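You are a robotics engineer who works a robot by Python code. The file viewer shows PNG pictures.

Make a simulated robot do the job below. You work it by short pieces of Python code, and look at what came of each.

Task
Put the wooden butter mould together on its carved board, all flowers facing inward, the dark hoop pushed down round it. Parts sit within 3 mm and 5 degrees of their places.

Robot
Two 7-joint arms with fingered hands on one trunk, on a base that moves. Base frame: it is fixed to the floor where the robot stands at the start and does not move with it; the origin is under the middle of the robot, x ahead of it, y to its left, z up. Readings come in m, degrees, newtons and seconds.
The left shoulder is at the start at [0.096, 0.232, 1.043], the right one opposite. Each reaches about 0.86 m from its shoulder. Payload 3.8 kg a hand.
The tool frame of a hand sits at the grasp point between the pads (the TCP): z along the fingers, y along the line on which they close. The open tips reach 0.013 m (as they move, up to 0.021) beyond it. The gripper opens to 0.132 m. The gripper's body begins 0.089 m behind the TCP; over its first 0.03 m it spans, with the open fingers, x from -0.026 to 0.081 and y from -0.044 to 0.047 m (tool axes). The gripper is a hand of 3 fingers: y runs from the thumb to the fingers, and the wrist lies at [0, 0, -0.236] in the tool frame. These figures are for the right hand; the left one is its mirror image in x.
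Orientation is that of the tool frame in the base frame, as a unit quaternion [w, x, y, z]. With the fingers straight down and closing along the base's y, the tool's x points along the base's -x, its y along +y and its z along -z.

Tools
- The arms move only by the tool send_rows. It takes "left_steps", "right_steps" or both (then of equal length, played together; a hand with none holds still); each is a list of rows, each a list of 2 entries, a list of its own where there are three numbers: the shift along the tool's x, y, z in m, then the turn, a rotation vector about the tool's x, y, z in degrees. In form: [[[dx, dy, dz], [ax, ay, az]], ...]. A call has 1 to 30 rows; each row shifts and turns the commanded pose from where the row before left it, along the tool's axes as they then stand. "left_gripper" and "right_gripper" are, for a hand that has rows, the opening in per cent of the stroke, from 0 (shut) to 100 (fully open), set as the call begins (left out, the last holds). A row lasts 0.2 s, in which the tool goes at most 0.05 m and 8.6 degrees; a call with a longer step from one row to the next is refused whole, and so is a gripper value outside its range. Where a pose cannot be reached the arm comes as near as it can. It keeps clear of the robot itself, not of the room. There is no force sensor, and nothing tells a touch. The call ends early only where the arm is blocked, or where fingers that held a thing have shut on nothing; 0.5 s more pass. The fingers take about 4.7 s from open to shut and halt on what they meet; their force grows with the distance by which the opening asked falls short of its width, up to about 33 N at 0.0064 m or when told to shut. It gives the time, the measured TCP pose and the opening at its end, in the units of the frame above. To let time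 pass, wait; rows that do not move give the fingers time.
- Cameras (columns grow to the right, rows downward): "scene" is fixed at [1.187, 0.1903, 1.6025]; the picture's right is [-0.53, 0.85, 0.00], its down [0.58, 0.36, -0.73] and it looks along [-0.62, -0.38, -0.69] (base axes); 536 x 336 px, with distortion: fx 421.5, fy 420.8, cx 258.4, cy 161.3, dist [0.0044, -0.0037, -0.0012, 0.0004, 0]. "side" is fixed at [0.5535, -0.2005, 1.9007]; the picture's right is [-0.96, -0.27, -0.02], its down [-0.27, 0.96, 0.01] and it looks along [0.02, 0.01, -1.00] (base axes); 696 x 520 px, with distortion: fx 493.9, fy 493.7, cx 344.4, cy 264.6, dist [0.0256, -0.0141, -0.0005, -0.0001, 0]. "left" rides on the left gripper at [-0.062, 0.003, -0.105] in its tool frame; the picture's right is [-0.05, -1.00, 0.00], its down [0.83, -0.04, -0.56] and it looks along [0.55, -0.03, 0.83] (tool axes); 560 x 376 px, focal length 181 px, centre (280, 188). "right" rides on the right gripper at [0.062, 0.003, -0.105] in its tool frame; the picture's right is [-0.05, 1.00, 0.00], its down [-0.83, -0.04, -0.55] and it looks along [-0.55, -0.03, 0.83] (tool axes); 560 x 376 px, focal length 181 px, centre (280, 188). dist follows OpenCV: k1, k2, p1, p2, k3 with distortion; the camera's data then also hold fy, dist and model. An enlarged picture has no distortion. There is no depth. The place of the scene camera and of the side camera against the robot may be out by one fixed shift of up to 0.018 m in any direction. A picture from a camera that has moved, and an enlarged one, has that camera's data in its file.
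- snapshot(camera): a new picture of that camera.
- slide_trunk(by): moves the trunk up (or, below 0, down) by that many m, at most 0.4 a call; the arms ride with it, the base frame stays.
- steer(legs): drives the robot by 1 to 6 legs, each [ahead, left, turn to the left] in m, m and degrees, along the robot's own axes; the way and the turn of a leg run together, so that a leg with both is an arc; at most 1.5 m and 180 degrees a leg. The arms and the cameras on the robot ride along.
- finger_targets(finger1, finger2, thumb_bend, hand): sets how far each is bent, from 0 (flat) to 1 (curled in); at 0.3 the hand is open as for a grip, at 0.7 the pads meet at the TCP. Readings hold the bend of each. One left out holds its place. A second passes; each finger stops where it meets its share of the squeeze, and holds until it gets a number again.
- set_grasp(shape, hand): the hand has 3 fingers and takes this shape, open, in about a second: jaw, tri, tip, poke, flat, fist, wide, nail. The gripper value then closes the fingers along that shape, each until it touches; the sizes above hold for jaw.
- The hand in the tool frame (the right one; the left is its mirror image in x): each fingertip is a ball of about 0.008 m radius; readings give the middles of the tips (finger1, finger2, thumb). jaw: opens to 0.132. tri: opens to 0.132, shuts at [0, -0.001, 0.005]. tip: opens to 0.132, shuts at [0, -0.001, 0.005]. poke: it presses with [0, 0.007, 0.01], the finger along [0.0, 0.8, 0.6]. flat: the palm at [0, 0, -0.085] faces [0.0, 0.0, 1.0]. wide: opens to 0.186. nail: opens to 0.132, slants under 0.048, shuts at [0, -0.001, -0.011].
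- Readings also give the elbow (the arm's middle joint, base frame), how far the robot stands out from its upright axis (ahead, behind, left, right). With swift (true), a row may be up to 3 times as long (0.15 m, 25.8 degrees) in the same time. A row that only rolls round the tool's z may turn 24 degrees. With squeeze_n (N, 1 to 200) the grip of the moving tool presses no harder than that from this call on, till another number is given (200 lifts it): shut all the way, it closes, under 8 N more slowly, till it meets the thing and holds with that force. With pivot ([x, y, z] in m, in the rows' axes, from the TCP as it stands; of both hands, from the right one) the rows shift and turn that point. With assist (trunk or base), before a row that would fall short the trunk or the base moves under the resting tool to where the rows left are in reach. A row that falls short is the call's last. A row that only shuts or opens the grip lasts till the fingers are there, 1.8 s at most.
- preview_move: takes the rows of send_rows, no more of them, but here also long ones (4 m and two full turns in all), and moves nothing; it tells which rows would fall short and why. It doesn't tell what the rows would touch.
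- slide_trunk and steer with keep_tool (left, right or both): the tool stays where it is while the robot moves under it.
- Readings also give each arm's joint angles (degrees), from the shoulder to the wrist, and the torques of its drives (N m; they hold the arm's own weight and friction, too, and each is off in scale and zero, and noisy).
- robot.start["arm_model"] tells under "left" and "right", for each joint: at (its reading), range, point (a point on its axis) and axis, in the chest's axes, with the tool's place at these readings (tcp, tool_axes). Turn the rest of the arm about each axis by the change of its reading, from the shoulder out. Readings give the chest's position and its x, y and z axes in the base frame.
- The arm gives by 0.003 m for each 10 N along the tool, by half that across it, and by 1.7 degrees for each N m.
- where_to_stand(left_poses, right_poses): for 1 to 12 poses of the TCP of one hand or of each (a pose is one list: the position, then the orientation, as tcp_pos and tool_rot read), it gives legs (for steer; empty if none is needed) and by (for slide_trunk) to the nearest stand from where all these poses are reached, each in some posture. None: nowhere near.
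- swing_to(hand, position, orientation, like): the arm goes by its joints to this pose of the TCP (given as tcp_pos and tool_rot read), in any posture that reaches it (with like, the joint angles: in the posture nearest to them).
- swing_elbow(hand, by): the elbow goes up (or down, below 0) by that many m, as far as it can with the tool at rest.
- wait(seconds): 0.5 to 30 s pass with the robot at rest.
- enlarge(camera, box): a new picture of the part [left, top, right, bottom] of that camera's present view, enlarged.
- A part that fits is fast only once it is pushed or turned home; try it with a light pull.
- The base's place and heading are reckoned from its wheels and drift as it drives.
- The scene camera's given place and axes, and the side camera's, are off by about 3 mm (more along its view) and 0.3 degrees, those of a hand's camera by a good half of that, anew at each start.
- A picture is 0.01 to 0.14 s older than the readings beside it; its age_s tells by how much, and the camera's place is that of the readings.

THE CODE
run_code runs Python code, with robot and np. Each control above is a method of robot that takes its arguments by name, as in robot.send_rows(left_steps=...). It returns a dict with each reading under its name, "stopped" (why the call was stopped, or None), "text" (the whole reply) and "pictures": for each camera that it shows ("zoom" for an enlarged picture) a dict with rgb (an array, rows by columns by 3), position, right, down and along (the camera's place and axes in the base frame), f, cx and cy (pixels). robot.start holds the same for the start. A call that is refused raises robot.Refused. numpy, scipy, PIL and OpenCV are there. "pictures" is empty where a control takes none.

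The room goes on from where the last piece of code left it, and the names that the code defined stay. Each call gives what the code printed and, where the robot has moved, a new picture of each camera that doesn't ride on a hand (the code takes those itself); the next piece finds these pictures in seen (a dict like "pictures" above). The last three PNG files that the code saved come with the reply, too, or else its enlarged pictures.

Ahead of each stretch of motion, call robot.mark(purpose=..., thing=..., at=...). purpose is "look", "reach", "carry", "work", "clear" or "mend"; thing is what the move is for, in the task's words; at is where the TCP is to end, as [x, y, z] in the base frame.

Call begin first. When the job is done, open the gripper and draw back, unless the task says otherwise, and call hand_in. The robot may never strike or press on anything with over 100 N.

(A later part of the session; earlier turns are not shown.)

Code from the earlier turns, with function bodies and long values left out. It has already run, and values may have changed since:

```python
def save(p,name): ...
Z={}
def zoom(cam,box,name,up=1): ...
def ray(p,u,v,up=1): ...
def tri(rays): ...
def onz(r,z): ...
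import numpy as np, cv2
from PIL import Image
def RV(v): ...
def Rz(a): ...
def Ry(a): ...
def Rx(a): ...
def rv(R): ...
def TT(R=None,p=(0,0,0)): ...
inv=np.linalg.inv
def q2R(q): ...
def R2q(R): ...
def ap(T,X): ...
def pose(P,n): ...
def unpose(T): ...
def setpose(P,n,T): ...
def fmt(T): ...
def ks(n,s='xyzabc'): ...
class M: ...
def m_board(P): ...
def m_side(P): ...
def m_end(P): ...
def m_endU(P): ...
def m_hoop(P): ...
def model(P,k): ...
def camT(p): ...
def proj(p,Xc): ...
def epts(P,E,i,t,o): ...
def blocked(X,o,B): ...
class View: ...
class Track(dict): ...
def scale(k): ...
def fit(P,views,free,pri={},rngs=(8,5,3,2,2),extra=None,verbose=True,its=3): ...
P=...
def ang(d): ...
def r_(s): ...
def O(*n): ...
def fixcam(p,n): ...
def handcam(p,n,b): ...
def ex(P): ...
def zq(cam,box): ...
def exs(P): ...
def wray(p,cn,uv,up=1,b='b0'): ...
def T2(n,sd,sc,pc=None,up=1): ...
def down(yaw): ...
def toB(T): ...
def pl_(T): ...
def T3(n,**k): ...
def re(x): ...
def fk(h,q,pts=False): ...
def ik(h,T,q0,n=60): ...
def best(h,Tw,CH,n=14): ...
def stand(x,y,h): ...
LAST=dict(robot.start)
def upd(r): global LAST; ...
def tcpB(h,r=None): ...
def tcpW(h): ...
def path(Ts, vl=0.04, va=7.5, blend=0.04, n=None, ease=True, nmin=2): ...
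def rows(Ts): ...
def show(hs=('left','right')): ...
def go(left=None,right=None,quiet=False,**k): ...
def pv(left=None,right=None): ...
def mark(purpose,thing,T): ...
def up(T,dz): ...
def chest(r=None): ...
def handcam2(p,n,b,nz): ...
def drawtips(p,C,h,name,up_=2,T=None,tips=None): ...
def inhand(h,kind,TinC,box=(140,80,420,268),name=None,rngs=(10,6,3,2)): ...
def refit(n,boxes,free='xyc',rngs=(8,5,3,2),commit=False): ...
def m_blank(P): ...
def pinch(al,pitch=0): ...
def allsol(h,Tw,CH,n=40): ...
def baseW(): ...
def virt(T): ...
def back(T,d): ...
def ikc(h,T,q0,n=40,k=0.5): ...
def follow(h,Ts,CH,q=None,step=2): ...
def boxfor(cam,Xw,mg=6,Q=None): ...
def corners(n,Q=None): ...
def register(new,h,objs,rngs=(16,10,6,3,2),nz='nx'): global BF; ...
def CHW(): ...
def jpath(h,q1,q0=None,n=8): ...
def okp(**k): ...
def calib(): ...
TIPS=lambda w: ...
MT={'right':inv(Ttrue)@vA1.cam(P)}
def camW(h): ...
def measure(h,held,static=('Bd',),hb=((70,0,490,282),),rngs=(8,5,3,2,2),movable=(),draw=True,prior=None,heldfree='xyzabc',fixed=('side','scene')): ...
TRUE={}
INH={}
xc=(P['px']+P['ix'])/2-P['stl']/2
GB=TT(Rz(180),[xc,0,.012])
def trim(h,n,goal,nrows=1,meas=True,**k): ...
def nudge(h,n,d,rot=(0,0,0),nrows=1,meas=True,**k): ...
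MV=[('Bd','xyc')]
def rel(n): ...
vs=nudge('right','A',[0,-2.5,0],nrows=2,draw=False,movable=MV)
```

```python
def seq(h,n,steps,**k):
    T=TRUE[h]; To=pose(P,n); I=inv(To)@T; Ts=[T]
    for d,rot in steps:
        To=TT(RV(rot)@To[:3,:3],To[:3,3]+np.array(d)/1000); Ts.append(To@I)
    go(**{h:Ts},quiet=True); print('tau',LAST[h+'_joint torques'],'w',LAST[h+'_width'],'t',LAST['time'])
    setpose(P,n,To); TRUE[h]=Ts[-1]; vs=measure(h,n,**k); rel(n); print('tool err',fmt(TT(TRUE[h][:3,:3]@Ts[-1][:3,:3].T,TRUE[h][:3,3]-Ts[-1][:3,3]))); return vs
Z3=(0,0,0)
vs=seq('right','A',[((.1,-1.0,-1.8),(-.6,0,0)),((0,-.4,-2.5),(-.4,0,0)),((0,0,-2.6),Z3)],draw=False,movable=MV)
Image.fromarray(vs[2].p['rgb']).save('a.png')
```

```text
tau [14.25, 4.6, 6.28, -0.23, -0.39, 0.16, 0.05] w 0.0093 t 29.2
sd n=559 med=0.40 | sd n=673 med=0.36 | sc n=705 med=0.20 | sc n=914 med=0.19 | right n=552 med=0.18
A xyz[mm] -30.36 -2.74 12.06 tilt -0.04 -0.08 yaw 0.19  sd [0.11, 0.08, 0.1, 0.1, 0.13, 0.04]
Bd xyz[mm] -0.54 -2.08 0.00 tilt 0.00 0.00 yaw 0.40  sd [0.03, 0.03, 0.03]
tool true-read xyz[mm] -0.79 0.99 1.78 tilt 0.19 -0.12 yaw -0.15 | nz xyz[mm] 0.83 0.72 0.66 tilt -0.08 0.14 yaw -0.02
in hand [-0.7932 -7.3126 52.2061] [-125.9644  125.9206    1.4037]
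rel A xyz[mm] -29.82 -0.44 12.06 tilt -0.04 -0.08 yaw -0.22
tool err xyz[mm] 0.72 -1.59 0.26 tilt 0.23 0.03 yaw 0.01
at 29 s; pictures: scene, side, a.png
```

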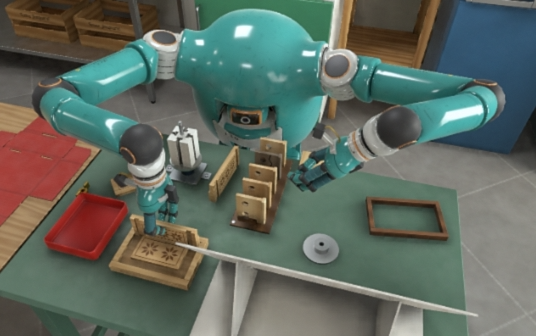

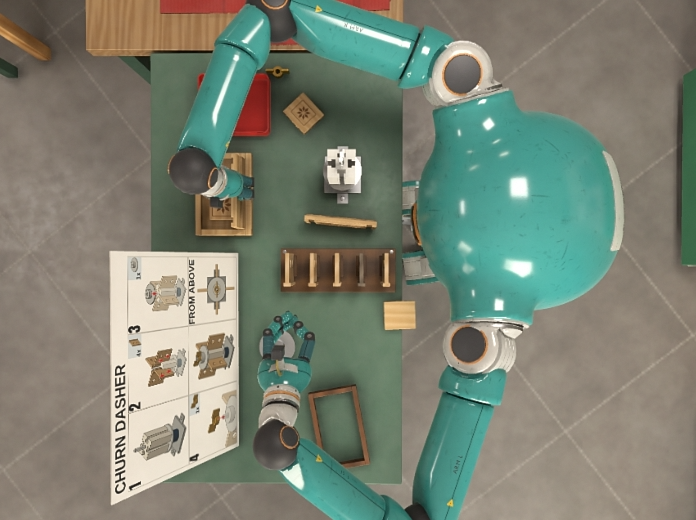

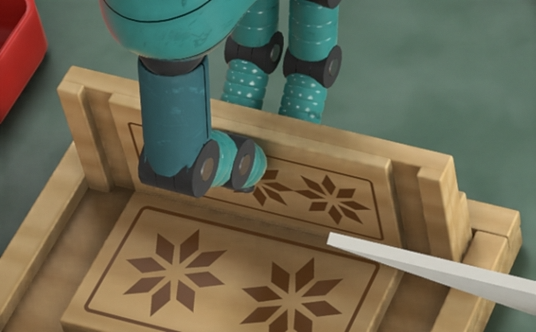

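```python
def toolpt(p,h,uv,x,up_=2):
    u,v_=(np.array(uv)+.5)/up_; d=MT[h][:3,:3]@np.array([(u-p['cx'])/p['f'],(v_-p['cy'])/p['f'],1]); o=MT[h][:3,3]; return o+d*(x-o[0])/d[0]
print('w34 thumb',toolpt(Z['A_r1'],'right',(243,542),.0115),toolpt(Z['A_r1'],'right',(397,451),.0105),'finger',toolpt(Z['A_r1'],'right',(876,457),.0225),toolpt(Z['A_r1'],'right',(742,378),.0215))
print('w9 thumb',toolpt(Z['A_r2'],'right',(298,553),.0115),toolpt(Z['A_r2'],'right',(449,473),.0105),'finger',toolpt(Z['A_r2'],'right',(812,476),.0225),toolpt(Z['A_r2'],'right',(684,405),.0215))
print('w61 thumb',toolpt(Z['E2_l2'],'left',(887,415),-.0105),'finger',toolpt(Z['E2_l2'],'left',(5,440),-.0225),toolpt(Z['E2_l2'],'left',(188,308),-.0215))
print('hub corners',[tri([wray(Z['B_sd'],'sd',a,1.5),wray(Z['B_sc'],'sc',b,2)])[0] for a,b in[((426,35),(205,277))]])
print('paddle',[tri([wray(Z['B_sd'],'sd',a,1.5),wray(Z['B_sc'],'sc',b,2)])[0] for a,b in[((33,650),(644,556)),((253,650),(712,400)),((475,650),(776,252))]])
p=zq('side',[285,125,401,212]); Z['hub_sd']=p; Image.fromarray(p['rgb']).save('a.png'); p=zq('scene',[130,115,245,187]); Z['hub_sc']=p; Image.fromarray(p['rgb']).save('b.png')
```

```text
w34 thumb [ 0.0115 -0.0497 -0.0477] [ 0.0105 -0.0328 -0.0189] finger [ 0.0225  0.0476 -0.0484] [ 0.0215  0.0391 -0.0157]
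w9 thumb [ 0.0115 -0.0422 -0.0442] [ 0.0105 -0.0218 -0.018 ] finger [ 0.0225  0.0398 -0.0454] [ 0.0215  0.0278 -0.0142]
w61 thumb [-0.0105 -0.0435 -0.0193] finger [-0.0225  0.0516 -0.0498] [-0.0215  0.0487 -0.0188]
hub corners [array([-0.23  , -0.0196,  0.0512])]
paddle [array([-0.1437,  0.1246,  0.0856]), array([-0.1934,  0.1244,  0.0855]), array([-0.2435,  0.1242,  0.0859])]
at 29 s; pictures: a.png, b.png
```

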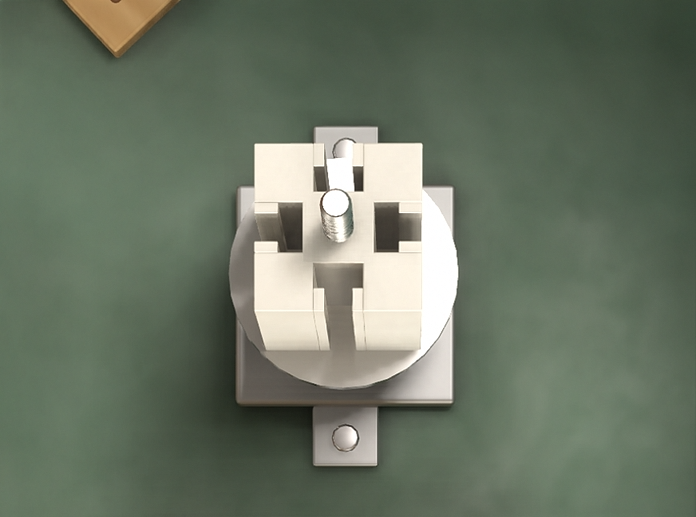

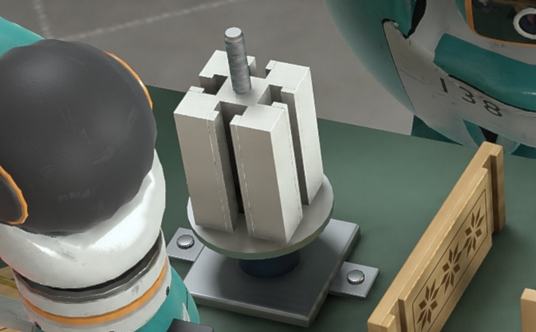

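```python
print('hub top',tri([wray(Z['hub_sd'],'sd',(336,203)),wray(Z['hub_sc'],'sc',(233,32))]),tri([wray(Z['hub_sd'],'sd',(255,143)),wray(Z['hub_sc'],'sc',(174,112))]))
gB=TT(down(P['B.c']+180),ap(pose(P,'B'),[-.0062,0,.054]))
T=TRUE['right']
pa=path([T,up(T,.05),TT(None,[.05,0,.06])@gB,up(gB,.045),up(gB,.026)],blend=.025)
print(np.array([t[:3,3] for t in pa]).round(3).T)
if okp(right=pa):
    mark('clear','long side of the butter mould',up(T,.05))
    go(right=[T,T],right_gripper=22)
    if LAST['right_width']>.024:
        mark('reach','second long side of the butter mould',gB)
        go(right=pa)
        vs=measure('right',None,static=('B',),draw=False,fixed=()); vs[0].draw(P,'a.png'); print(fmt(inv(pose(P,'B'))@TRUE['right']@TT(down(180).T)))
        vs=measure(None,'A',movable=MV,draw=False); rel('A')
```

```text
hub top (array([-0.2566, -0.0472,  0.1682]), [np.float64(2.5036816959264556e-05), np.float64(2.5036816959225532e-05)]) (array([-0.2297, -0.0738,  0.1304]), [np.float64(0.0002965789671758218), np.float64(0.0002965789671757974)])
[[-0.036 -0.036 -0.04  -0.054 -0.069 -0.083 -0.098 -0.112 -0.127 -0.142 -0.156 -0.171 -0.186 -0.201 -0.232 -0.252 -0.254]
 [-0.003 -0.003 -0.002  0.004  0.009  0.014  0.019  0.025  0.03   0.035  0.041  0.046  0.051  0.056  0.058  0.058  0.058]
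 [ 0.064  0.086  0.113  0.114  0.114  0.114  0.114  0.114  0.114  0.114  0.114  0.114  0.114  0.114  0.105  0.091  0.08 ]]
16 every row is in reach
t 30.5 stopped None chest [0.3349, -0.3582, 1.0302] base [0.2885, -0.3763, 21.3]
right xyz[mm] -34.52 -4.17 63.04 tilt -0.95 2.01 yaw 89.96 w 0.0288 bend [0.61, 0.61, 0.61] 
  tips [[0.012, 0.0213, 0.0045], [-0.0114, 0.0218, 0.0047], [0.0001, -0.0227, 0.0036]] 
  q [119.0, 54.0, -68.4, 93.0, -81.3, 99.2, 72.1] tau [15.64, 3.83, 6.9, -0.42, -0.13, 0.07, 0.07] elbowW [-0.1474 -0.27    0.2576]
t 34.1 stopped None chest [0.3362, -0.358, 1.0297] base [0.2885, -0.3763, 21.3]
right xyz[mm] -252.90 60.69 80.74 tilt -0.20 0.15 yaw 174.67 w 0.0288 bend [0.61, 0.61, 0.61] 
  tips [[0.0121, 0.0227, 0.0045], [-0.0127, 0.0235, 0.0045], [0.0001, -0.0227, 0.0036]] 
  q [124.8, 44.2, -63.0, 127.4, -73.0, 96.2, 33.7] tau [12.3, 3.08, 5.83, -1.51, -0.25, 0.01, 0.03] elbowW [-0.1352 -0.2096  0.2765]
right n=149 med=0.23
tool true-read xyz[mm] -1.15 0.08 1.14 tilt 0.03 -0.21 yaw -0.17 | nz xyz[mm] 0.49 0.59 0.53 tilt -0.03 -0.00 yaw 0.02
xyz[mm] -3.26 0.60 79.60 tilt 0.34 0.19 yaw -0.10
sd n=1000 med=0.25 | sd n=1120 med=0.26 | sc n=851 med=0.18 | sc n=1043 med=0.18
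A xyz[mm] -30.38 -2.72 12.08 tilt 0.00 -0.09 yaw 0.21  sd [0.1, 0.07, 0.07, 0.08, 0.11, 0.04]
Bd xyz[mm] -0.54 -2.07 0.00 tilt 0.00 0.00 yaw 0.44  sd [0.02, 0.02, 0.03]
rel A xyz[mm] -29.84 -0.42 12.08 tilt 0.00 -0.09 yaw -0.23
at 34 s; pictures: scene, side, a.png
```

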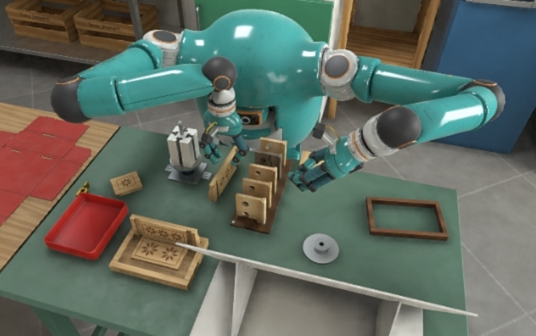

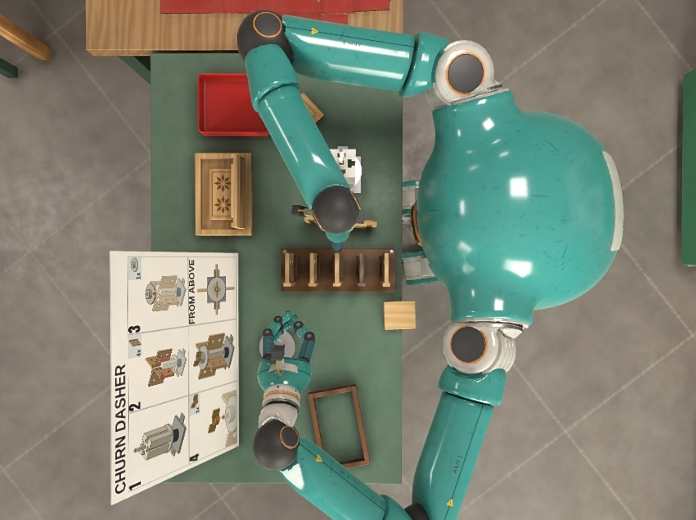

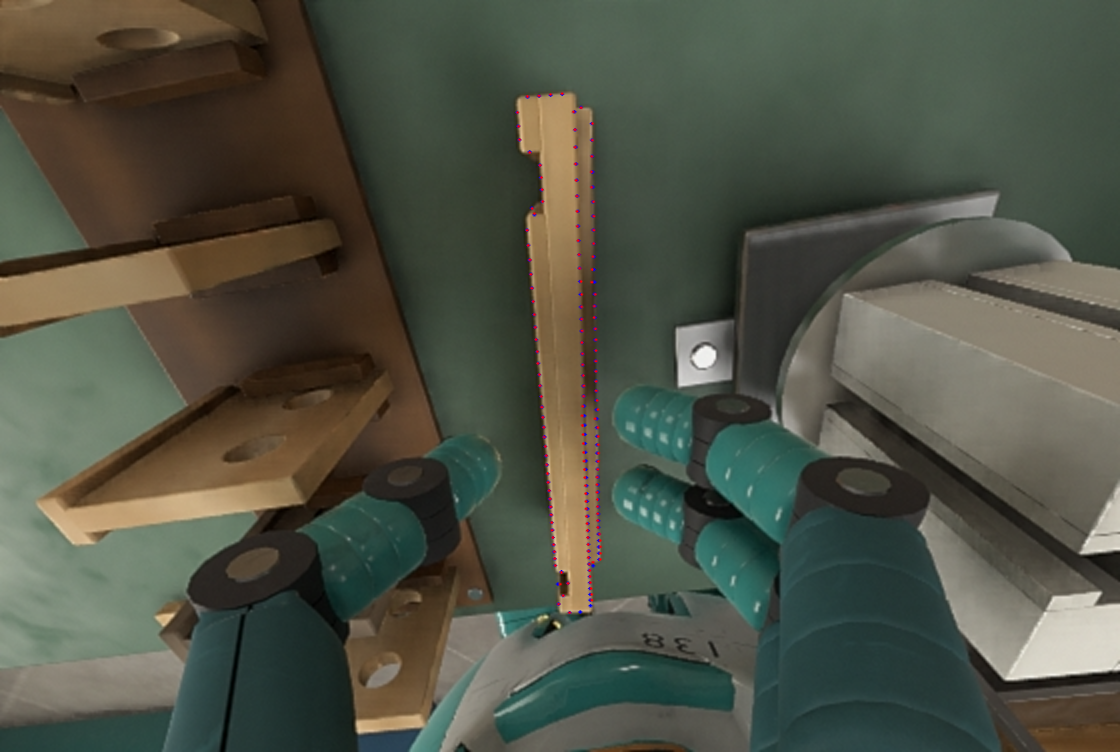

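```python
go(right=path([TRUE['right'],up(gB,.012),gB],n=4,blend=.01),quiet=True)
go(right=[gB]*3,right_gripper=0,squeeze_n=14)
vs=measure('right','B',static=(),draw=False); vs[-1].draw(P,'a.png')
```

```text
t 36.8 stopped None chest [0.3363, -0.358, 1.0297] base [0.2885, -0.3763, 21.3]
right xyz[mm] -254.07 55.51 54.44 tilt -0.04 -0.23 yaw 174.55 w 0.0081 bend [0.68, 0.68, 0.68] 
  tips [[0.0116, 0.0114, 0.0055], [-0.0123, 0.0123, 0.0045], [0.0002, -0.012, 0.0034]] 
  q [122.0, 44.5, -65.0, 130.1, -77.2, 94.8, 34.6] tau [12.56, 2.93, 6.23, -0.97, -0.19, 0.03, 0.06] elbowW [-0.135  -0.2153  0.259 ]
sd n=118 med=0.30 | sc n=269 med=0.18 | right n=139 med=0.26
B xyz[mm] -253.03 64.06 0.96 tilt 3.08 -0.26 yaw 84.77  sd [0.17, 0.07, 0.17, 0.11, 0.18, 0.06]
tool true-read xyz[mm] -0.22 -0.22 0.47 tilt -0.04 -0.08 yaw -0.20 | nz xyz[mm] 0.55 0.24 0.44 tilt -0.01 0.04 yaw 0.04
in hand [ 0.3288 -8.4502 52.9933] [-125.5757  125.616     3.2793]
at 37 s; pictures: scene, side, a.png
```

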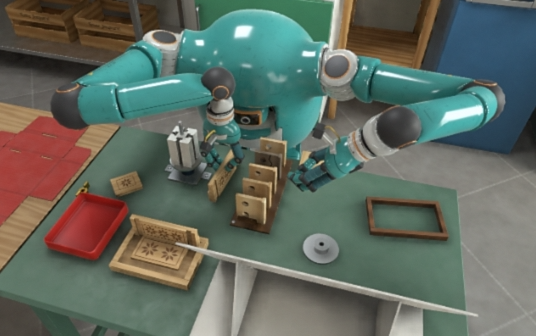

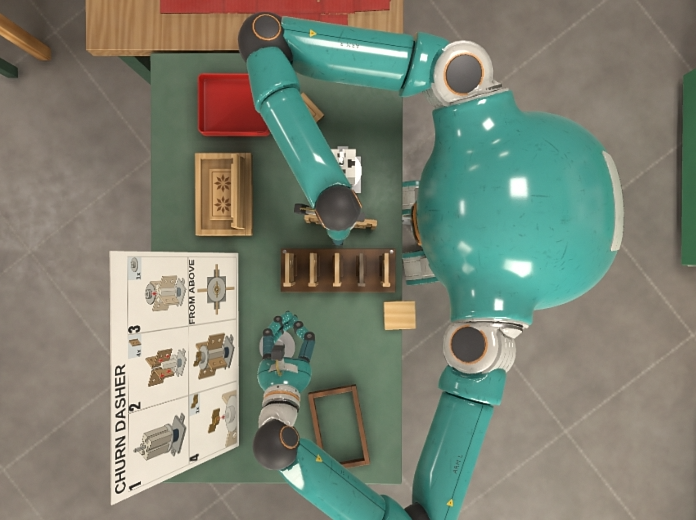

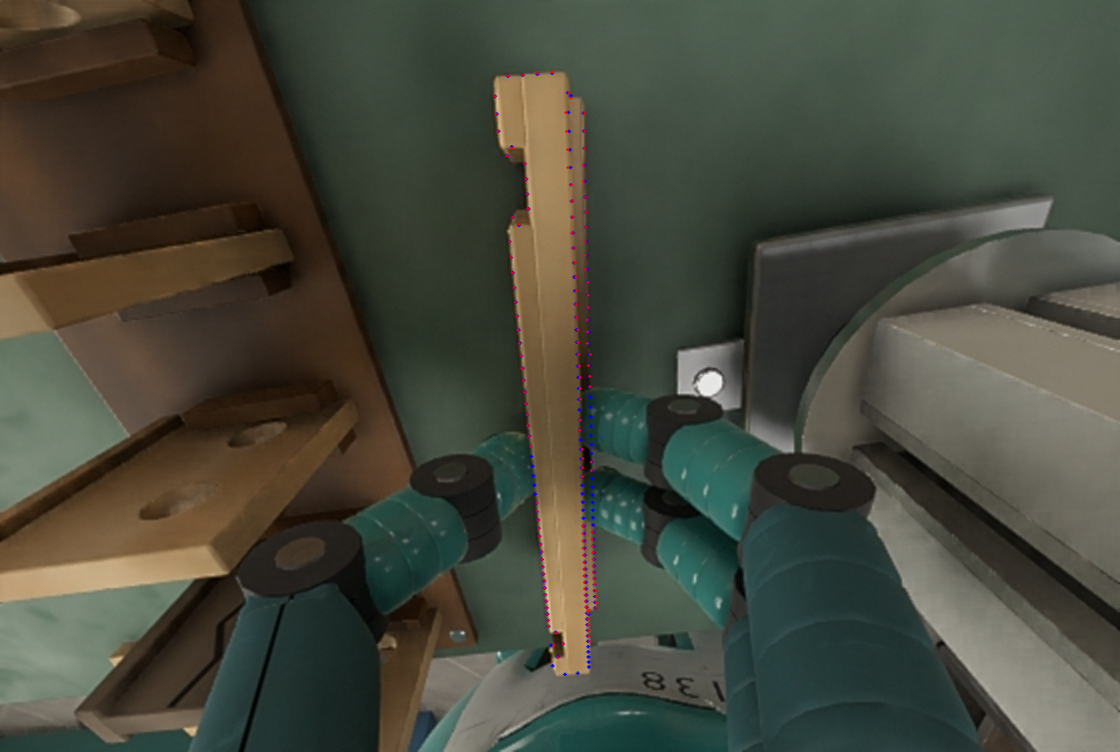

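```python
Ii=inv(INH['right']); To=pose(P,'B'); goal=pose(P,'Bd')@GB
way=[To,TT(Rz(85),[-.25,.063,.05]),TT(Rz(112),[-.18,.05,.098]),TT(Rz(180),[.022,0,.098]),up(goal,.06),up(goal,.0145)]
pa=path([w@Ii for w in way],vl=.035,blend=.025)
print(np.array([np.r_[(t@INH['right'])[:3,3],unpose(t@INH['right'])[5]] for t in pa]).round(3))
if okp(right=pa):
    mark('carry','second long side of the butter mould',goal@Ii)
    go(right=pa)
    setpose(P,'B',tcpW('right')@INH['right'])
    vs=measure('right','B',static=('Bd','A')); rel('B')
```

```text
[[  -0.253    0.064    0.001   84.772]
 [  -0.252    0.064    0.02    84.859]
 [  -0.247    0.063    0.049   86.037]
 [  -0.23     0.059    0.064   92.688]
 [  -0.211    0.056    0.077  100.01 ]
 [  -0.192    0.052    0.09   107.333]
 [  -0.172    0.048    0.098  114.656]
 [  -0.151    0.043    0.098  121.979]
 [  -0.129    0.038    0.098  129.302]
 [  -0.107    0.032    0.098  136.624]
 [  -0.086    0.027    0.098  143.947]
 [  -0.064    0.022    0.098  151.27 ]
 [  -0.042    0.016    0.098  158.593]
 [  -0.02     0.011    0.098  165.915]
 [   0.002    0.005    0.098  173.238]
 [   0.022    0.       0.093  179.481]
 [   0.029   -0.002    0.062 -179.57 ]
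 [   0.03    -0.002    0.037 -179.555]
 [   0.03    -0.002    0.026 -179.555]]
18 every row is in reach
t 40.9 stopped None chest [0.3363, -0.358, 1.0301] base [0.2885, -0.3763, 21.3]
right xyz[mm] 37.73 -1.65 81.94 tilt 0.46 -3.25 yaw -89.37 w 0.0081 bend [0.68, 0.68, 0.68] 
  tips [[0.0116, 0.0114, 0.0055], [-0.0123, 0.0123, 0.0045], [0.0002, -0.012, 0.0034]] 
  q [123.8, 50.8, -73.1, 78.5, -84.1, 95.5, -119.4] tau [16.81, 4.44, 7.06, -0.44, -0.28, -0.14, 0.11] elbowW [-0.1434 -0.2486  0.2739]
sd n=1076 med=0.30 | sd n=1185 med=0.27 | sc n=664 med=0.29 | sc n=730 med=0.23 | right n=627 med=0.20
B xyz[mm] 31.01 -0.78 28.41 tilt 0.09 0.14 yaw -179.18  sd [0.05, 0.07, 0.08, 0.09, 0.07, 0.04]
tool true-read xyz[mm] 0.35 -1.50 0.68 tilt 0.09 -0.25 yaw -0.06 | nz xyz[mm] -0.51 -0.42 0.46 tilt -0.12 -0.01 yaw 0.03
in hand [ 0.4299 -8.1597 52.4034] [-125.4035  125.717     3.542 ]
rel B xyz[mm] 31.56 1.04 28.41 tilt 0.09 0.14 yaw -179.62
at 41 s; pictures: scene, side, m_sd.png, m_sc.png, m_right.png
```

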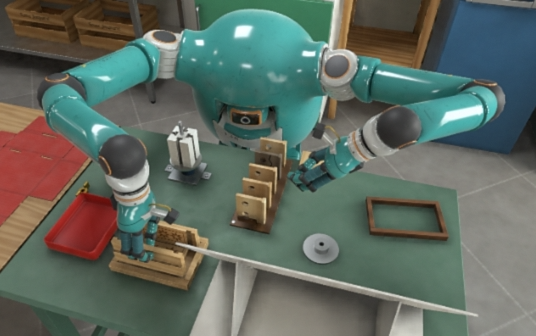

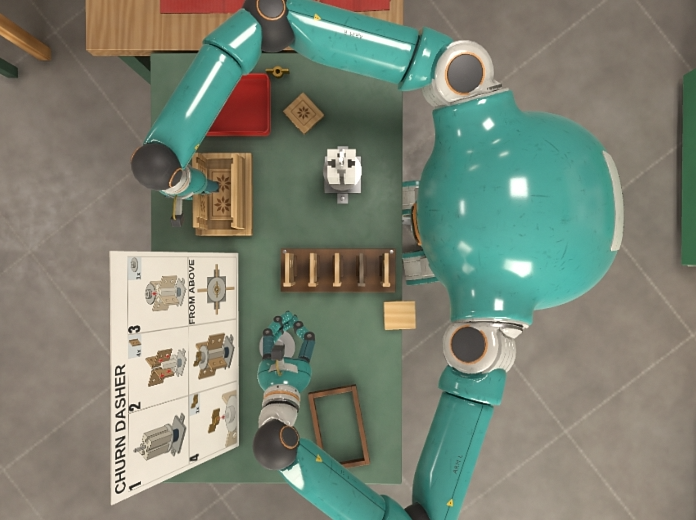

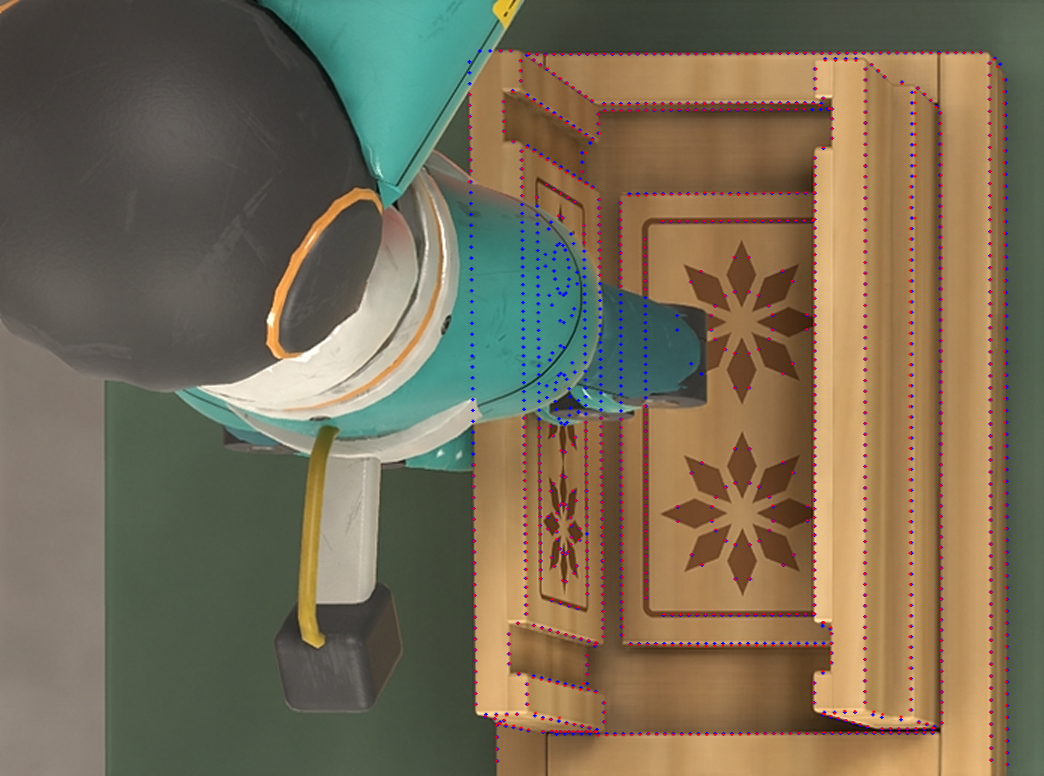

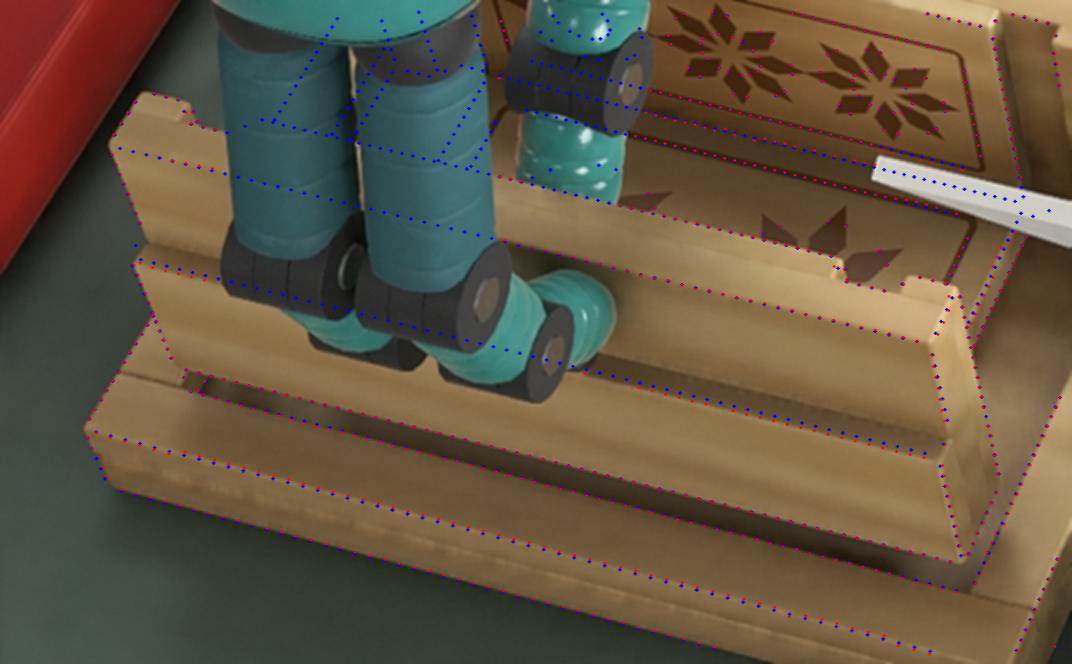

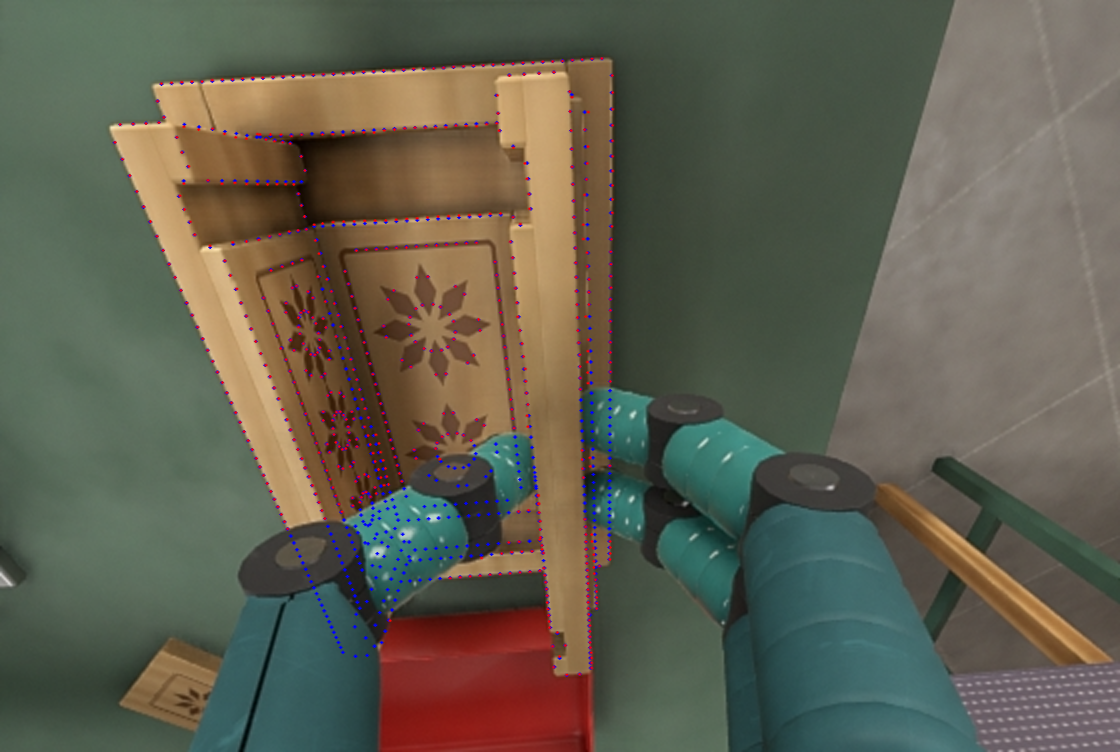

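```python
def toward(h,n,goal,nrows=2,**k):
    To=pose(P,n); d=(goal[:3,3]-To[:3,3])*1000/nrows; r_=rv(goal[:3,:3]@To[:3,:3].T)/nrows
    return seq(h,n,[(d,r_)]*nrows,**k)
def Bdf(T): return pose(P,'Bd')@T
vs=toward('right','B',Bdf(TT(Rx(1.0)@Rz(180),[xc,.0004,.0222])),static=('Bd','A'),draw=False,movable=MV)
Image.fromarray(vs[2].p['rgb']).save('a.png')
```

```text
tau [16.83, 4.44, 7.09, -0.36, -0.28, -0.12, 0.09] w 0.0081 t 41.5
sd n=1068 med=0.30 | sd n=1167 med=0.26 | sc n=691 med=0.25 | sc n=726 med=0.20 | right n=636 med=0.19
B xyz[mm] 29.08 -1.86 21.07 tilt 0.58 0.22 yaw -179.76  sd [0.05, 0.07, 0.08, 0.09, 0.07, 0.04]
Bd xyz[mm] -0.58 -2.09 0.00 tilt 0.00 0.00 yaw 0.40  sd [0.02, 0.03, 0.03]
tool true-read xyz[mm] -0.14 -1.66 0.08 tilt 0.12 -0.25 yaw -0.20 | nz xyz[mm] 0.46 -1.32 -0.81 tilt -0.09 -0.00 yaw 0.10
in hand [ 0.3824 -8.1409 52.5446] [-125.413   125.7176    3.4647]
rel B xyz[mm] 29.66 0.02 21.07 tilt 0.58 0.22 yaw 179.84
tool err xyz[mm] -0.40 -0.04 -1.00 tilt -0.39 0.26 yaw -0.19
at 42 s; pictures: scene, side, a.png
```

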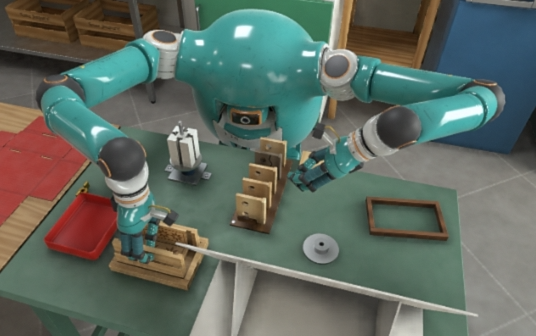

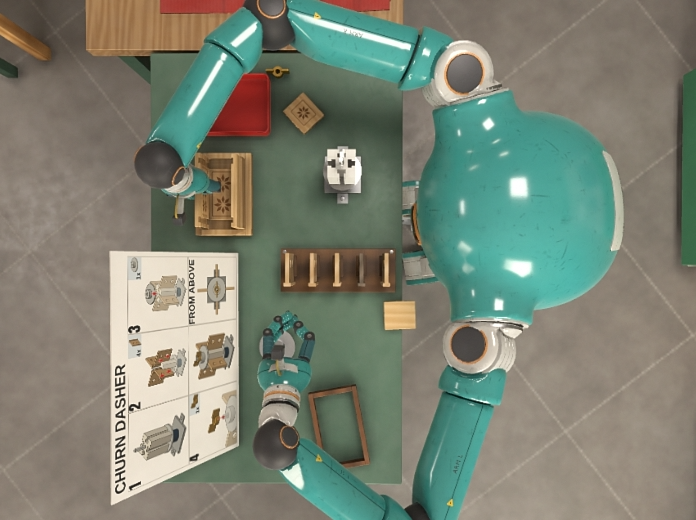

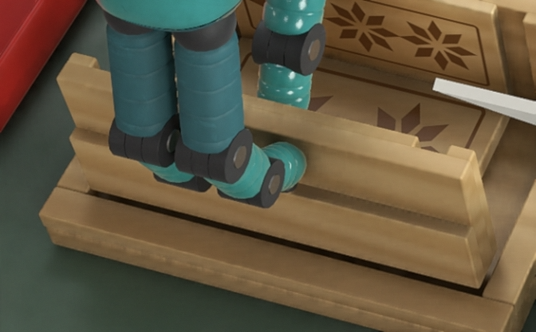

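```python
vs=seq('right','B',[((.7,-.1,-.5),(0,0,.12)),((0,-.1,-1.7),Z3),((0,0,-1.8),Z3)],static=('Bd','A'),draw=False,movable=MV)
Image.fromarray(vs[2].p['rgb']).save('a.png')
```

```text
tau [15.72, 4.39, 6.3, -0.58, -0.25, 0.22, 0.08] w 0.0081 t 42.4
sd n=1045 med=0.38 | sd n=1152 med=0.37 | sc n=607 med=0.44 | sc n=685 med=0.42 | right n=612 med=0.22
B xyz[mm] 29.23 -4.10 17.35 tilt -1.49 -0.55 yaw -179.86  sd [0.07, 0.08, 0.09, 0.11, 0.09, 0.04]
Bd xyz[mm] -0.71 -3.26 0.00 tilt 0.00 0.00 yaw 0.13  sd [0.02, 0.03, 0.03]
tool true-read xyz[mm] -0.02 -0.27 0.82 tilt 0.01 -0.26 yaw -0.29 | nz xyz[mm] -0.42 -0.25 0.64 tilt -0.12 0.05 yaw -0.01
in hand [-1.2599 -7.6454 52.4009] [-124.8875  124.8899    0.4761]
rel B xyz[mm] 29.94 -0.91 17.35 tilt -1.49 -0.54 yaw -179.99
tool err xyz[mm] -1.14 -0.39 0.14 tilt -0.02 -0.11 yaw -0.03
at 42 s; pictures: scene, side, a.png
```

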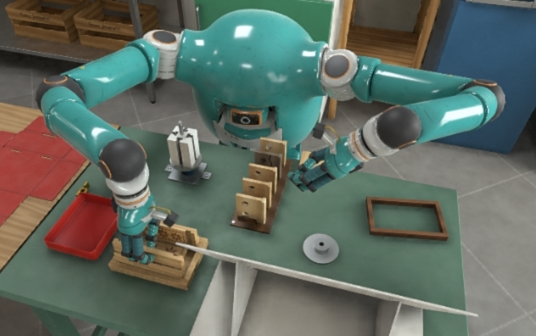

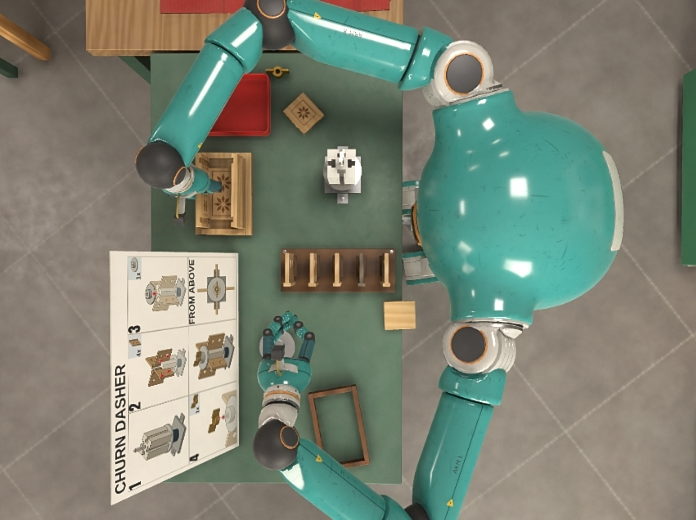

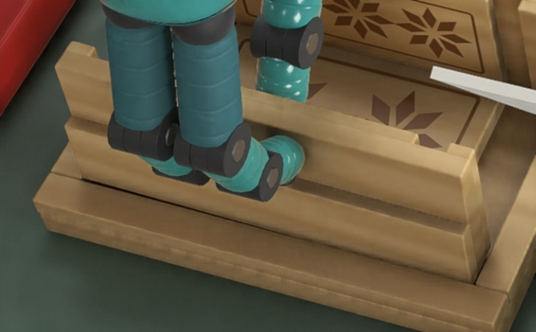

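```python
setpose(P,'A',Bdf(TT(Rz(-.23),[-.02984,-.00042,.01208])))
MV=[('Bd','xyc'),('A','xyc')]
vs=seq('right','B',[((.3,1.3,.2),Z3),((.2,1.2,0),Z3)],static=('Bd','A'),draw=False,movable=MV)
Image.fromarray(vs[2].p['rgb']).save('a.png')
```

```text
tau [17.39, 3.42, 7.08, -0.52, -0.11, -0.23, 0.11] w 0.0081 t 43.6
sd n=1052 med=0.32 | sd n=1157 med=0.36 | sc n=599 med=0.34 | sc n=657 med=0.22 | right n=646 med=0.20
B xyz[mm] 29.37 -0.39 16.57 tilt -1.17 -0.27 yaw -179.75  sd [0.08, 0.09, 0.11, 0.11, 0.11, 0.04]
Bd xyz[mm] -0.74 -1.29 0.00 tilt 0.00 0.00 yaw 0.55  sd [0.03, 0.03, 0.03]
A xyz[mm] -30.61 -2.05 12.08 tilt 0.00 0.00 yaw 0.33  sd [0.03, 0.05, 0.05]
tool true-read xyz[mm] 0.23 -0.32 0.03 tilt 0.13 -0.17 yaw -0.28 | nz xyz[mm] -0.54 -0.55 0.29 tilt -0.02 -0.05 yaw -0.03
in hand [-1.0859 -7.8297 52.4773] [-124.8881  125.1467    1.0567]
rel B xyz[mm] 30.12 0.62 16.57 tilt -1.17 -0.26 yaw 179.71
tool err xyz[mm] -0.04 1.11 -0.91 tilt -0.07 0.14 yaw -0.01
at 44 s; pictures: scene, side, a.png
```

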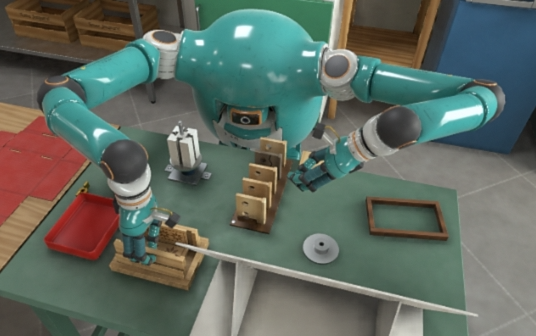

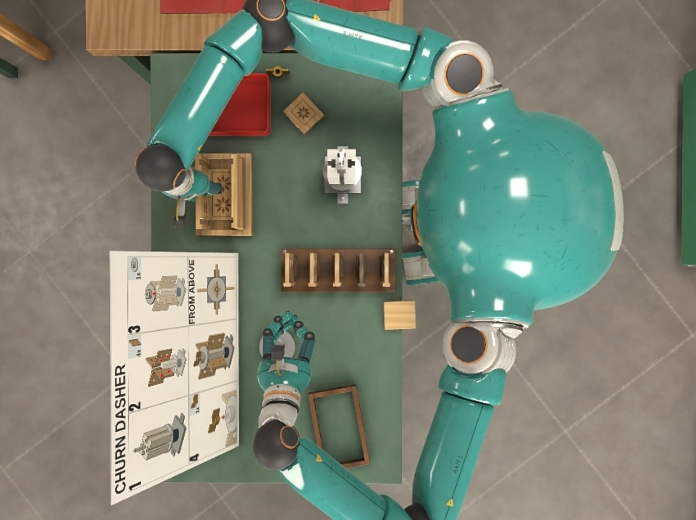

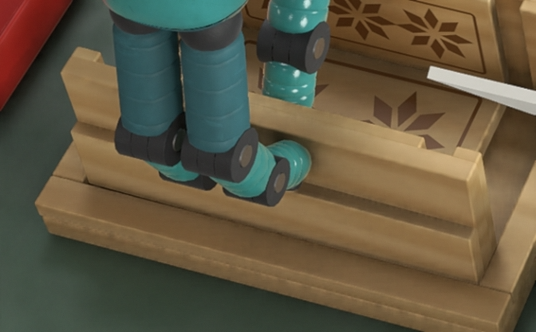

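```python
vs=seq('right','B',[((0,-.3,-2.5),(.6,.1,0)),((0,-.3,-2.5),(.55,.1,0))],static=('Bd','A'),draw=False,movable=MV); rel('A')
Image.fromarray(vs[0].p['rgb']).save('a.png')
```

```text
tau [16.1, 5.26, 6.51, -0.65, -0.33, 0.2, 0.04] w 0.0081 t 44.9
sd n=1064 med=0.31 | sd n=1159 med=0.30 | sc n=587 med=0.31 | sc n=660 med=0.21 | right n=661 med=0.17
B xyz[mm] 29.92 -0.88 12.15 tilt 0.07 -0.15 yaw -179.72  sd [0.11, 0.08, 0.12, 0.12, 0.13, 0.05]
Bd xyz[mm] -0.65 -0.70 0.00 tilt 0.00 0.00 yaw 0.59  sd [0.02, 0.03, 0.03]
A xyz[mm] -30.51 -1.50 12.08 tilt 0.00 0.00 yaw 0.44  sd [0.03, 0.05, 0.05]
tool true-read xyz[mm] -0.20 -0.83 0.12 tilt -0.02 -0.18 yaw -0.18 | nz xyz[mm] -0.83 -1.84 0.40 tilt -0.09 -0.02 yaw 0.08
in hand [-0.9938 -7.958  52.5717] [-124.8546  124.9739    1.1024]
rel B xyz[mm] 30.57 -0.49 12.15 tilt 0.06 -0.15 yaw 179.69
tool err xyz[mm] 0.48 -0.13 0.69 tilt 0.17 -0.20 yaw 0.09
rel A xyz[mm] -29.87 -0.49 12.08 tilt 0.00 0.00 yaw -0.14
at 45 s; pictures: scene, side, a.png
```

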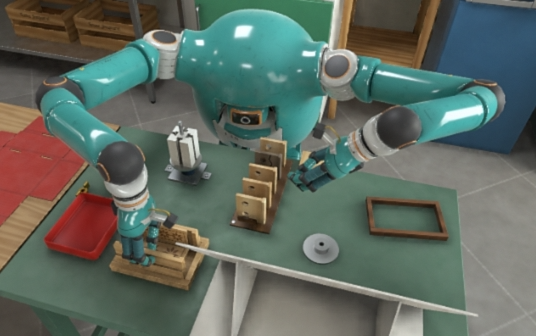

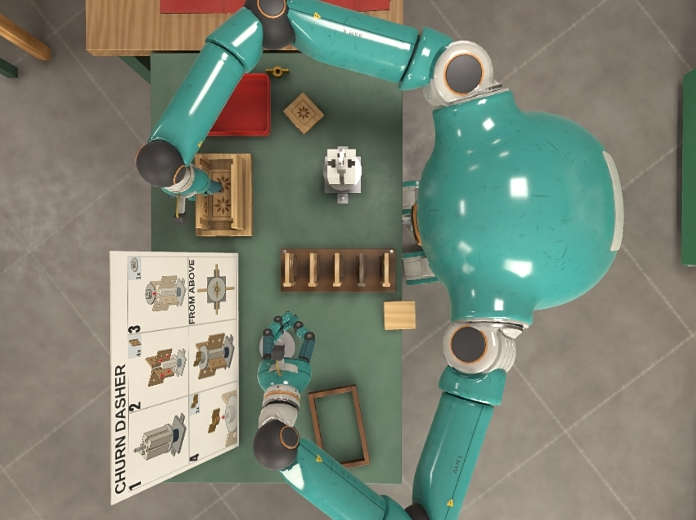

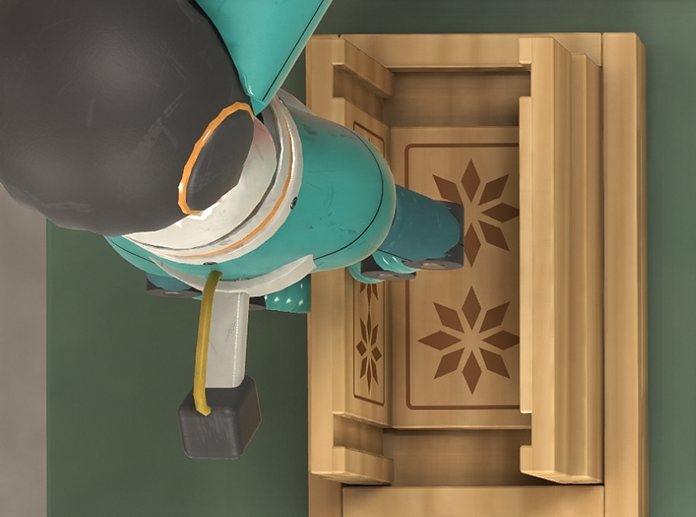

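```python
gE1=TT(down(P['E1.c']-90),[P['E1.x'],P['E1.y'],0.0125])
GR=TT(Rx(45)@down(0),[-.15,-.10,.07])
TL=TT(Rx(-45)@down(90),ap(GR,[.023,0,.007]))
T=TRUE['right']
pr_=path([T,up(T,.05),TT(down(-20),[-.07,-.09,.115]),up(gE1,.06),up(gE1,.028)],blend=.025)
pl=path([tcpW('left'),back(TL,.06)],n=len(pr_)-1); print(max(np.linalg.norm(r_[1]) for r_ in rows(pl)))
N=15
pr_=path([T,up(T,.05),TT(down(-20),[-.07,-.09,.115]),up(gE1,.06),up(gE1,.028)],blend=.025,n=N); pl=path([tcpW('left'),back(TL,.06)],n=N)
okp(left=pl,right=pr_)
pr2=pr_+[gE1]+path([gE1,up(gE1,.03),GR],n=7)[1:]+[GR]*3
pl2=pl+[pl[-1]]*8+path([pl[-1],TL],n=3)[1:]
okp(left=pl2,right=pr2)
follow('right',pr2,CHW(),step=4); q=follow('left',pl2,CHW(),step=4)
pE=TT(down(90),[0,.06,.13]); pl3=path([TL,TT(Rx(-25)@down(90),[-.11,-.01,.15]),up(pE,.02),pE,up(pE,-.064)]); follow('left',pl3,CHW(),q,step=3)
okp(left=pl[::3]+[TL]+pl3[1:])
```

```text
9.427494283754093
15 every row is in reach
26 every row is in reach
0 [ 0.04 -0.    0.07] e0.0 [ 122.   52.  -73.   80.  -84.   93. -119.] elbow [-0.14 -0.26  0.26] j6 [ 0.02 -0.01  0.3 ]
4 [ 0.   -0.03  0.12] e0.0 [ 129.   59.  -77.   88.  -76.   95. -110.] elbow [-0.16 -0.29  0.31] j6 [-0.01 -0.03  0.35]
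8 [-0.08 -0.1   0.11] e0.0 [129.  76. -77. 110. -71.  94. -88.] elbow [-0.21 -0.37  0.31] j6 [-0.08 -0.1   0.35]
12 [-0.16 -0.16  0.08] e0.0 [126.  94. -78. 130. -70.  90. -67.] elbow [-0.28 -0.44  0.31] j6 [-0.15 -0.16  0.32]
16 [-0.17 -0.18  0.01] e0.0 [114.  96. -78. 137. -80.  82. -62.] elbow [-0.29 -0.45  0.29] j6 [-0.17 -0.18  0.25]
20 [-0.16 -0.13  0.06] e0.0 [ 104.  109.  -67.  136.  -64.   58. -106.] elbow [-0.36 -0.48  0.3 ] j6 [-0.18 -0.24  0.27]
24 [-0.15 -0.1   0.07] e0.0 [  95.  109.  -66.  130.  -42.   47. -147.] elbow [-0.36 -0.48  0.29] j6 [-0.15 -0.27  0.24]
26 [-0.15 -0.1   0.07] e0.0 [  92.  109.  -63.  130.  -42.   47. -147.] elbow [-0.36 -0.48  0.29] j6 [-0.15 -0.27  0.24]
0 [-0.16  0.25  0.16] e0.0 [  87.   95.  -35.  115.  -42.   72. -139.] elbow [-0.4   0.59  0.25] j6 [-0.16  0.42  0.33]
4 [-0.16  0.18  0.15] e0.0 [  97.   84.  -43.  120.  -52.   66. -103.] elbow [-0.34  0.57  0.24] j6 [-0.16  0.35  0.32]
8 [-0.16  0.09  0.14] e0.0 [108.  72. -54. 121. -62.  59. -62.] elbow [-0.28  0.53  0.24] j6 [-0.16  0.26  0.31]
12 [-0.15  0.01  0.13] e0.0 [117.  59. -65. 117. -71.  53. -25.] elbow [-0.23  0.46  0.25] j6 [-0.15  0.17  0.3 ]
16 [-0.15 -0.04  0.12] e0.0 [121.  52. -69. 114. -75.  50.  -7.] elbow [-0.21  0.42  0.26] j6 [-0.15  0.13  0.29]
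20 [-0.15 -0.04  0.12] e0.0 [121.  52. -69. 114. -75.  50.  -7.] elbow [-0.21  0.42  0.26] j6 [-0.15  0.13  0.29]
24 [-0.15 -0.05  0.11] e0.0 [120.  49. -71. 113. -78.  48.  -5.] elbow [-0.2   0.41  0.25] j6 [-0.15  0.11  0.27]
26 [-0.15 -0.08  0.08] e0.0 [120.  44. -74. 111. -83.  45.  -3.] elbow [-0.19  0.38  0.24] j6 [-0.15  0.09  0.25]
0 [-0.15 -0.08  0.08] e0.0 [120.  44. -74. 111. -83.  45.  -3.] elbow [-0.19  0.38  0.24] j6 [-0.15  0.09  0.25]
3 [-0.11 -0.02  0.14] e0.0 [132.  45. -72.  98. -68.  70. -12.] elbow [-0.2   0.37  0.31] j6 [-0.11  0.09  0.35]
6 [-0.03  0.04  0.15] e0.0 [139.  35. -80.  69. -68.  93. -30.] elbow [-0.2   0.31  0.33] j6 [-0.03  0.07  0.38]
9 [0.   0.06 0.08] e0.0 [135.  31. -87.  65. -71.  89. -33.] elbow [-0.19  0.29  0.31] j6 [0.   0.06 0.31]
10 [0.   0.06 0.07] e0.0 [135.  31. -88.  66. -72.  88. -33.] elbow [-0.19  0.29  0.3 ] j6 [0.   0.06 0.3 ]
16 left hand would fall short: row 13, 14, 15, 16 (row 13: the arm would meet the other arm; short by 0.02 m and 3.0 degrees; the last pose is in reach with the trunk moved by -0.1 m; with assist the robot looks for a place from which the rows are in reach)
at 45 s; pictures: scene, side
```

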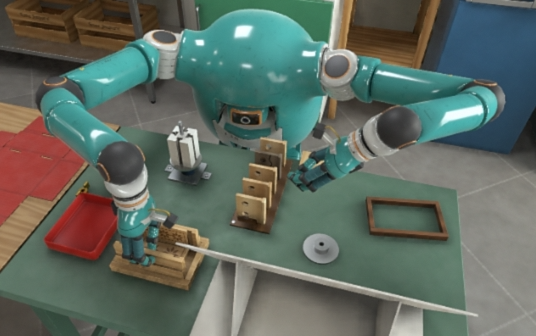

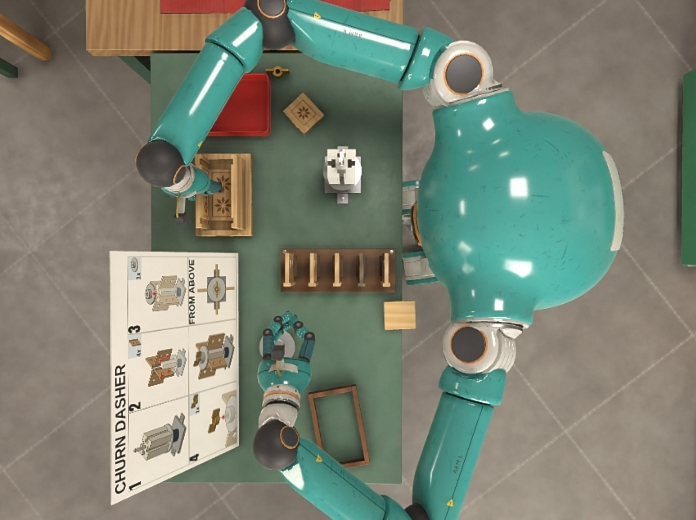

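```python
mark('clear','second long side of the butter mould',up(T,.05))
go(right=[T,T],right_gripper=22,quiet=True); print(LAST['right_width'])
if LAST['right_width']>.024:
    mark('reach','end plate of the butter mould',gE1)
    go(right=pr_,left=pl,right_gripper=62,left_gripper=24)
    vs=measure('right',None,static=('E1',),hb=((140,60,420,248),),draw=False,fixed=()); drawtips(vs[0].p,vs[0].cam(P),'right','a.png',T=TRUE['right'],tips=TIPS(LAST['right_width'])); print(fmt(inv(gE1)@TRUE['right']))
    vs=measure(None,'B',static=('Bd','A'),movable=MV,draw=False); rel('A'); rel('B')
    zoom('left',[70,0,490,282],'b',2)
```

```text
0.0284
t 49.8 stopped None chest [0.3362, -0.3581, 1.0301] base [0.2885, -0.3763, 21.3]
left xyz[mm] -149.08 -36.64 121.44 tilt -44.78 -0.29 yaw 0.02 w 0.03 bend [0.61, 0.6, 0.61] 
  tips [[-0.0128, 0.0228, 0.006], [0.0122, 0.024, 0.0062], [0.0, -0.025, 0.005]] 
  q [121.2, 51.6, -69.5, 113.9, -74.9, 49.4, -6.9] tau [13.0, 2.94, 6.78, -1.41, 0.11, -0.75, 0.09] elbowW [-0.209   0.4226  0.2639]
right xyz[mm] -170.90 -178.70 38.84 tilt 0.61 -0.09 yaw -136.40 w 0.0816 bend [0.45, 0.45, 0.46] 
  tips [[0.011, 0.0488, 0.0062], [-0.012, 0.0488, 0.0056], [0.0, -0.0496, 0.0036]] 
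  q [114.7, 97.5, -73.1, 135.8, -75.3, 85.0, -63.2] tau [8.4, 2.55, 5.84, -1.39, -0.13, 0.01, 0.03] elbowW [-0.2969 -0.4506  0.2929]
right n=237 med=0.21
tool true-read xyz[mm] -0.94 -0.49 -0.35 tilt -0.02 -0.27 yaw -0.02 | nz xyz[mm] 0.01 0.52 0.30 tilt -0.08 0.03 yaw 0.00
xyz[mm] -0.65 -0.37 -26.68 tilt 0.36 0.21 yaw -0.20
sd n=1229 med=0.32 | sd n=1343 med=0.29 | sc n=797 med=0.34 | sc n=966 med=0.20
B xyz[mm] 29.96 -1.30 12.05 tilt -0.08 -0.17 yaw -179.81  sd [0.08, 0.07, 0.08, 0.1, 0.09, 0.04]
Bd xyz[mm] -0.55 -1.06 0.00 tilt 0.00 0.00 yaw 0.52  sd [0.02, 0.02, 0.03]
A xyz[mm] -30.44 -1.74 12.08 tilt 0.00 0.00 yaw 0.33  sd [0.03, 0.05, 0.05]
rel A xyz[mm] -29.90 -0.41 12.08 tilt 0.00 0.00 yaw -0.18
rel B xyz[mm] 30.51 -0.51 12.05 tilt -0.08 -0.17 yaw 179.67
b (376, 560, 3) 241.3 280.0 250.7
at 50 s; pictures: scene, side, a.png, b.png
```

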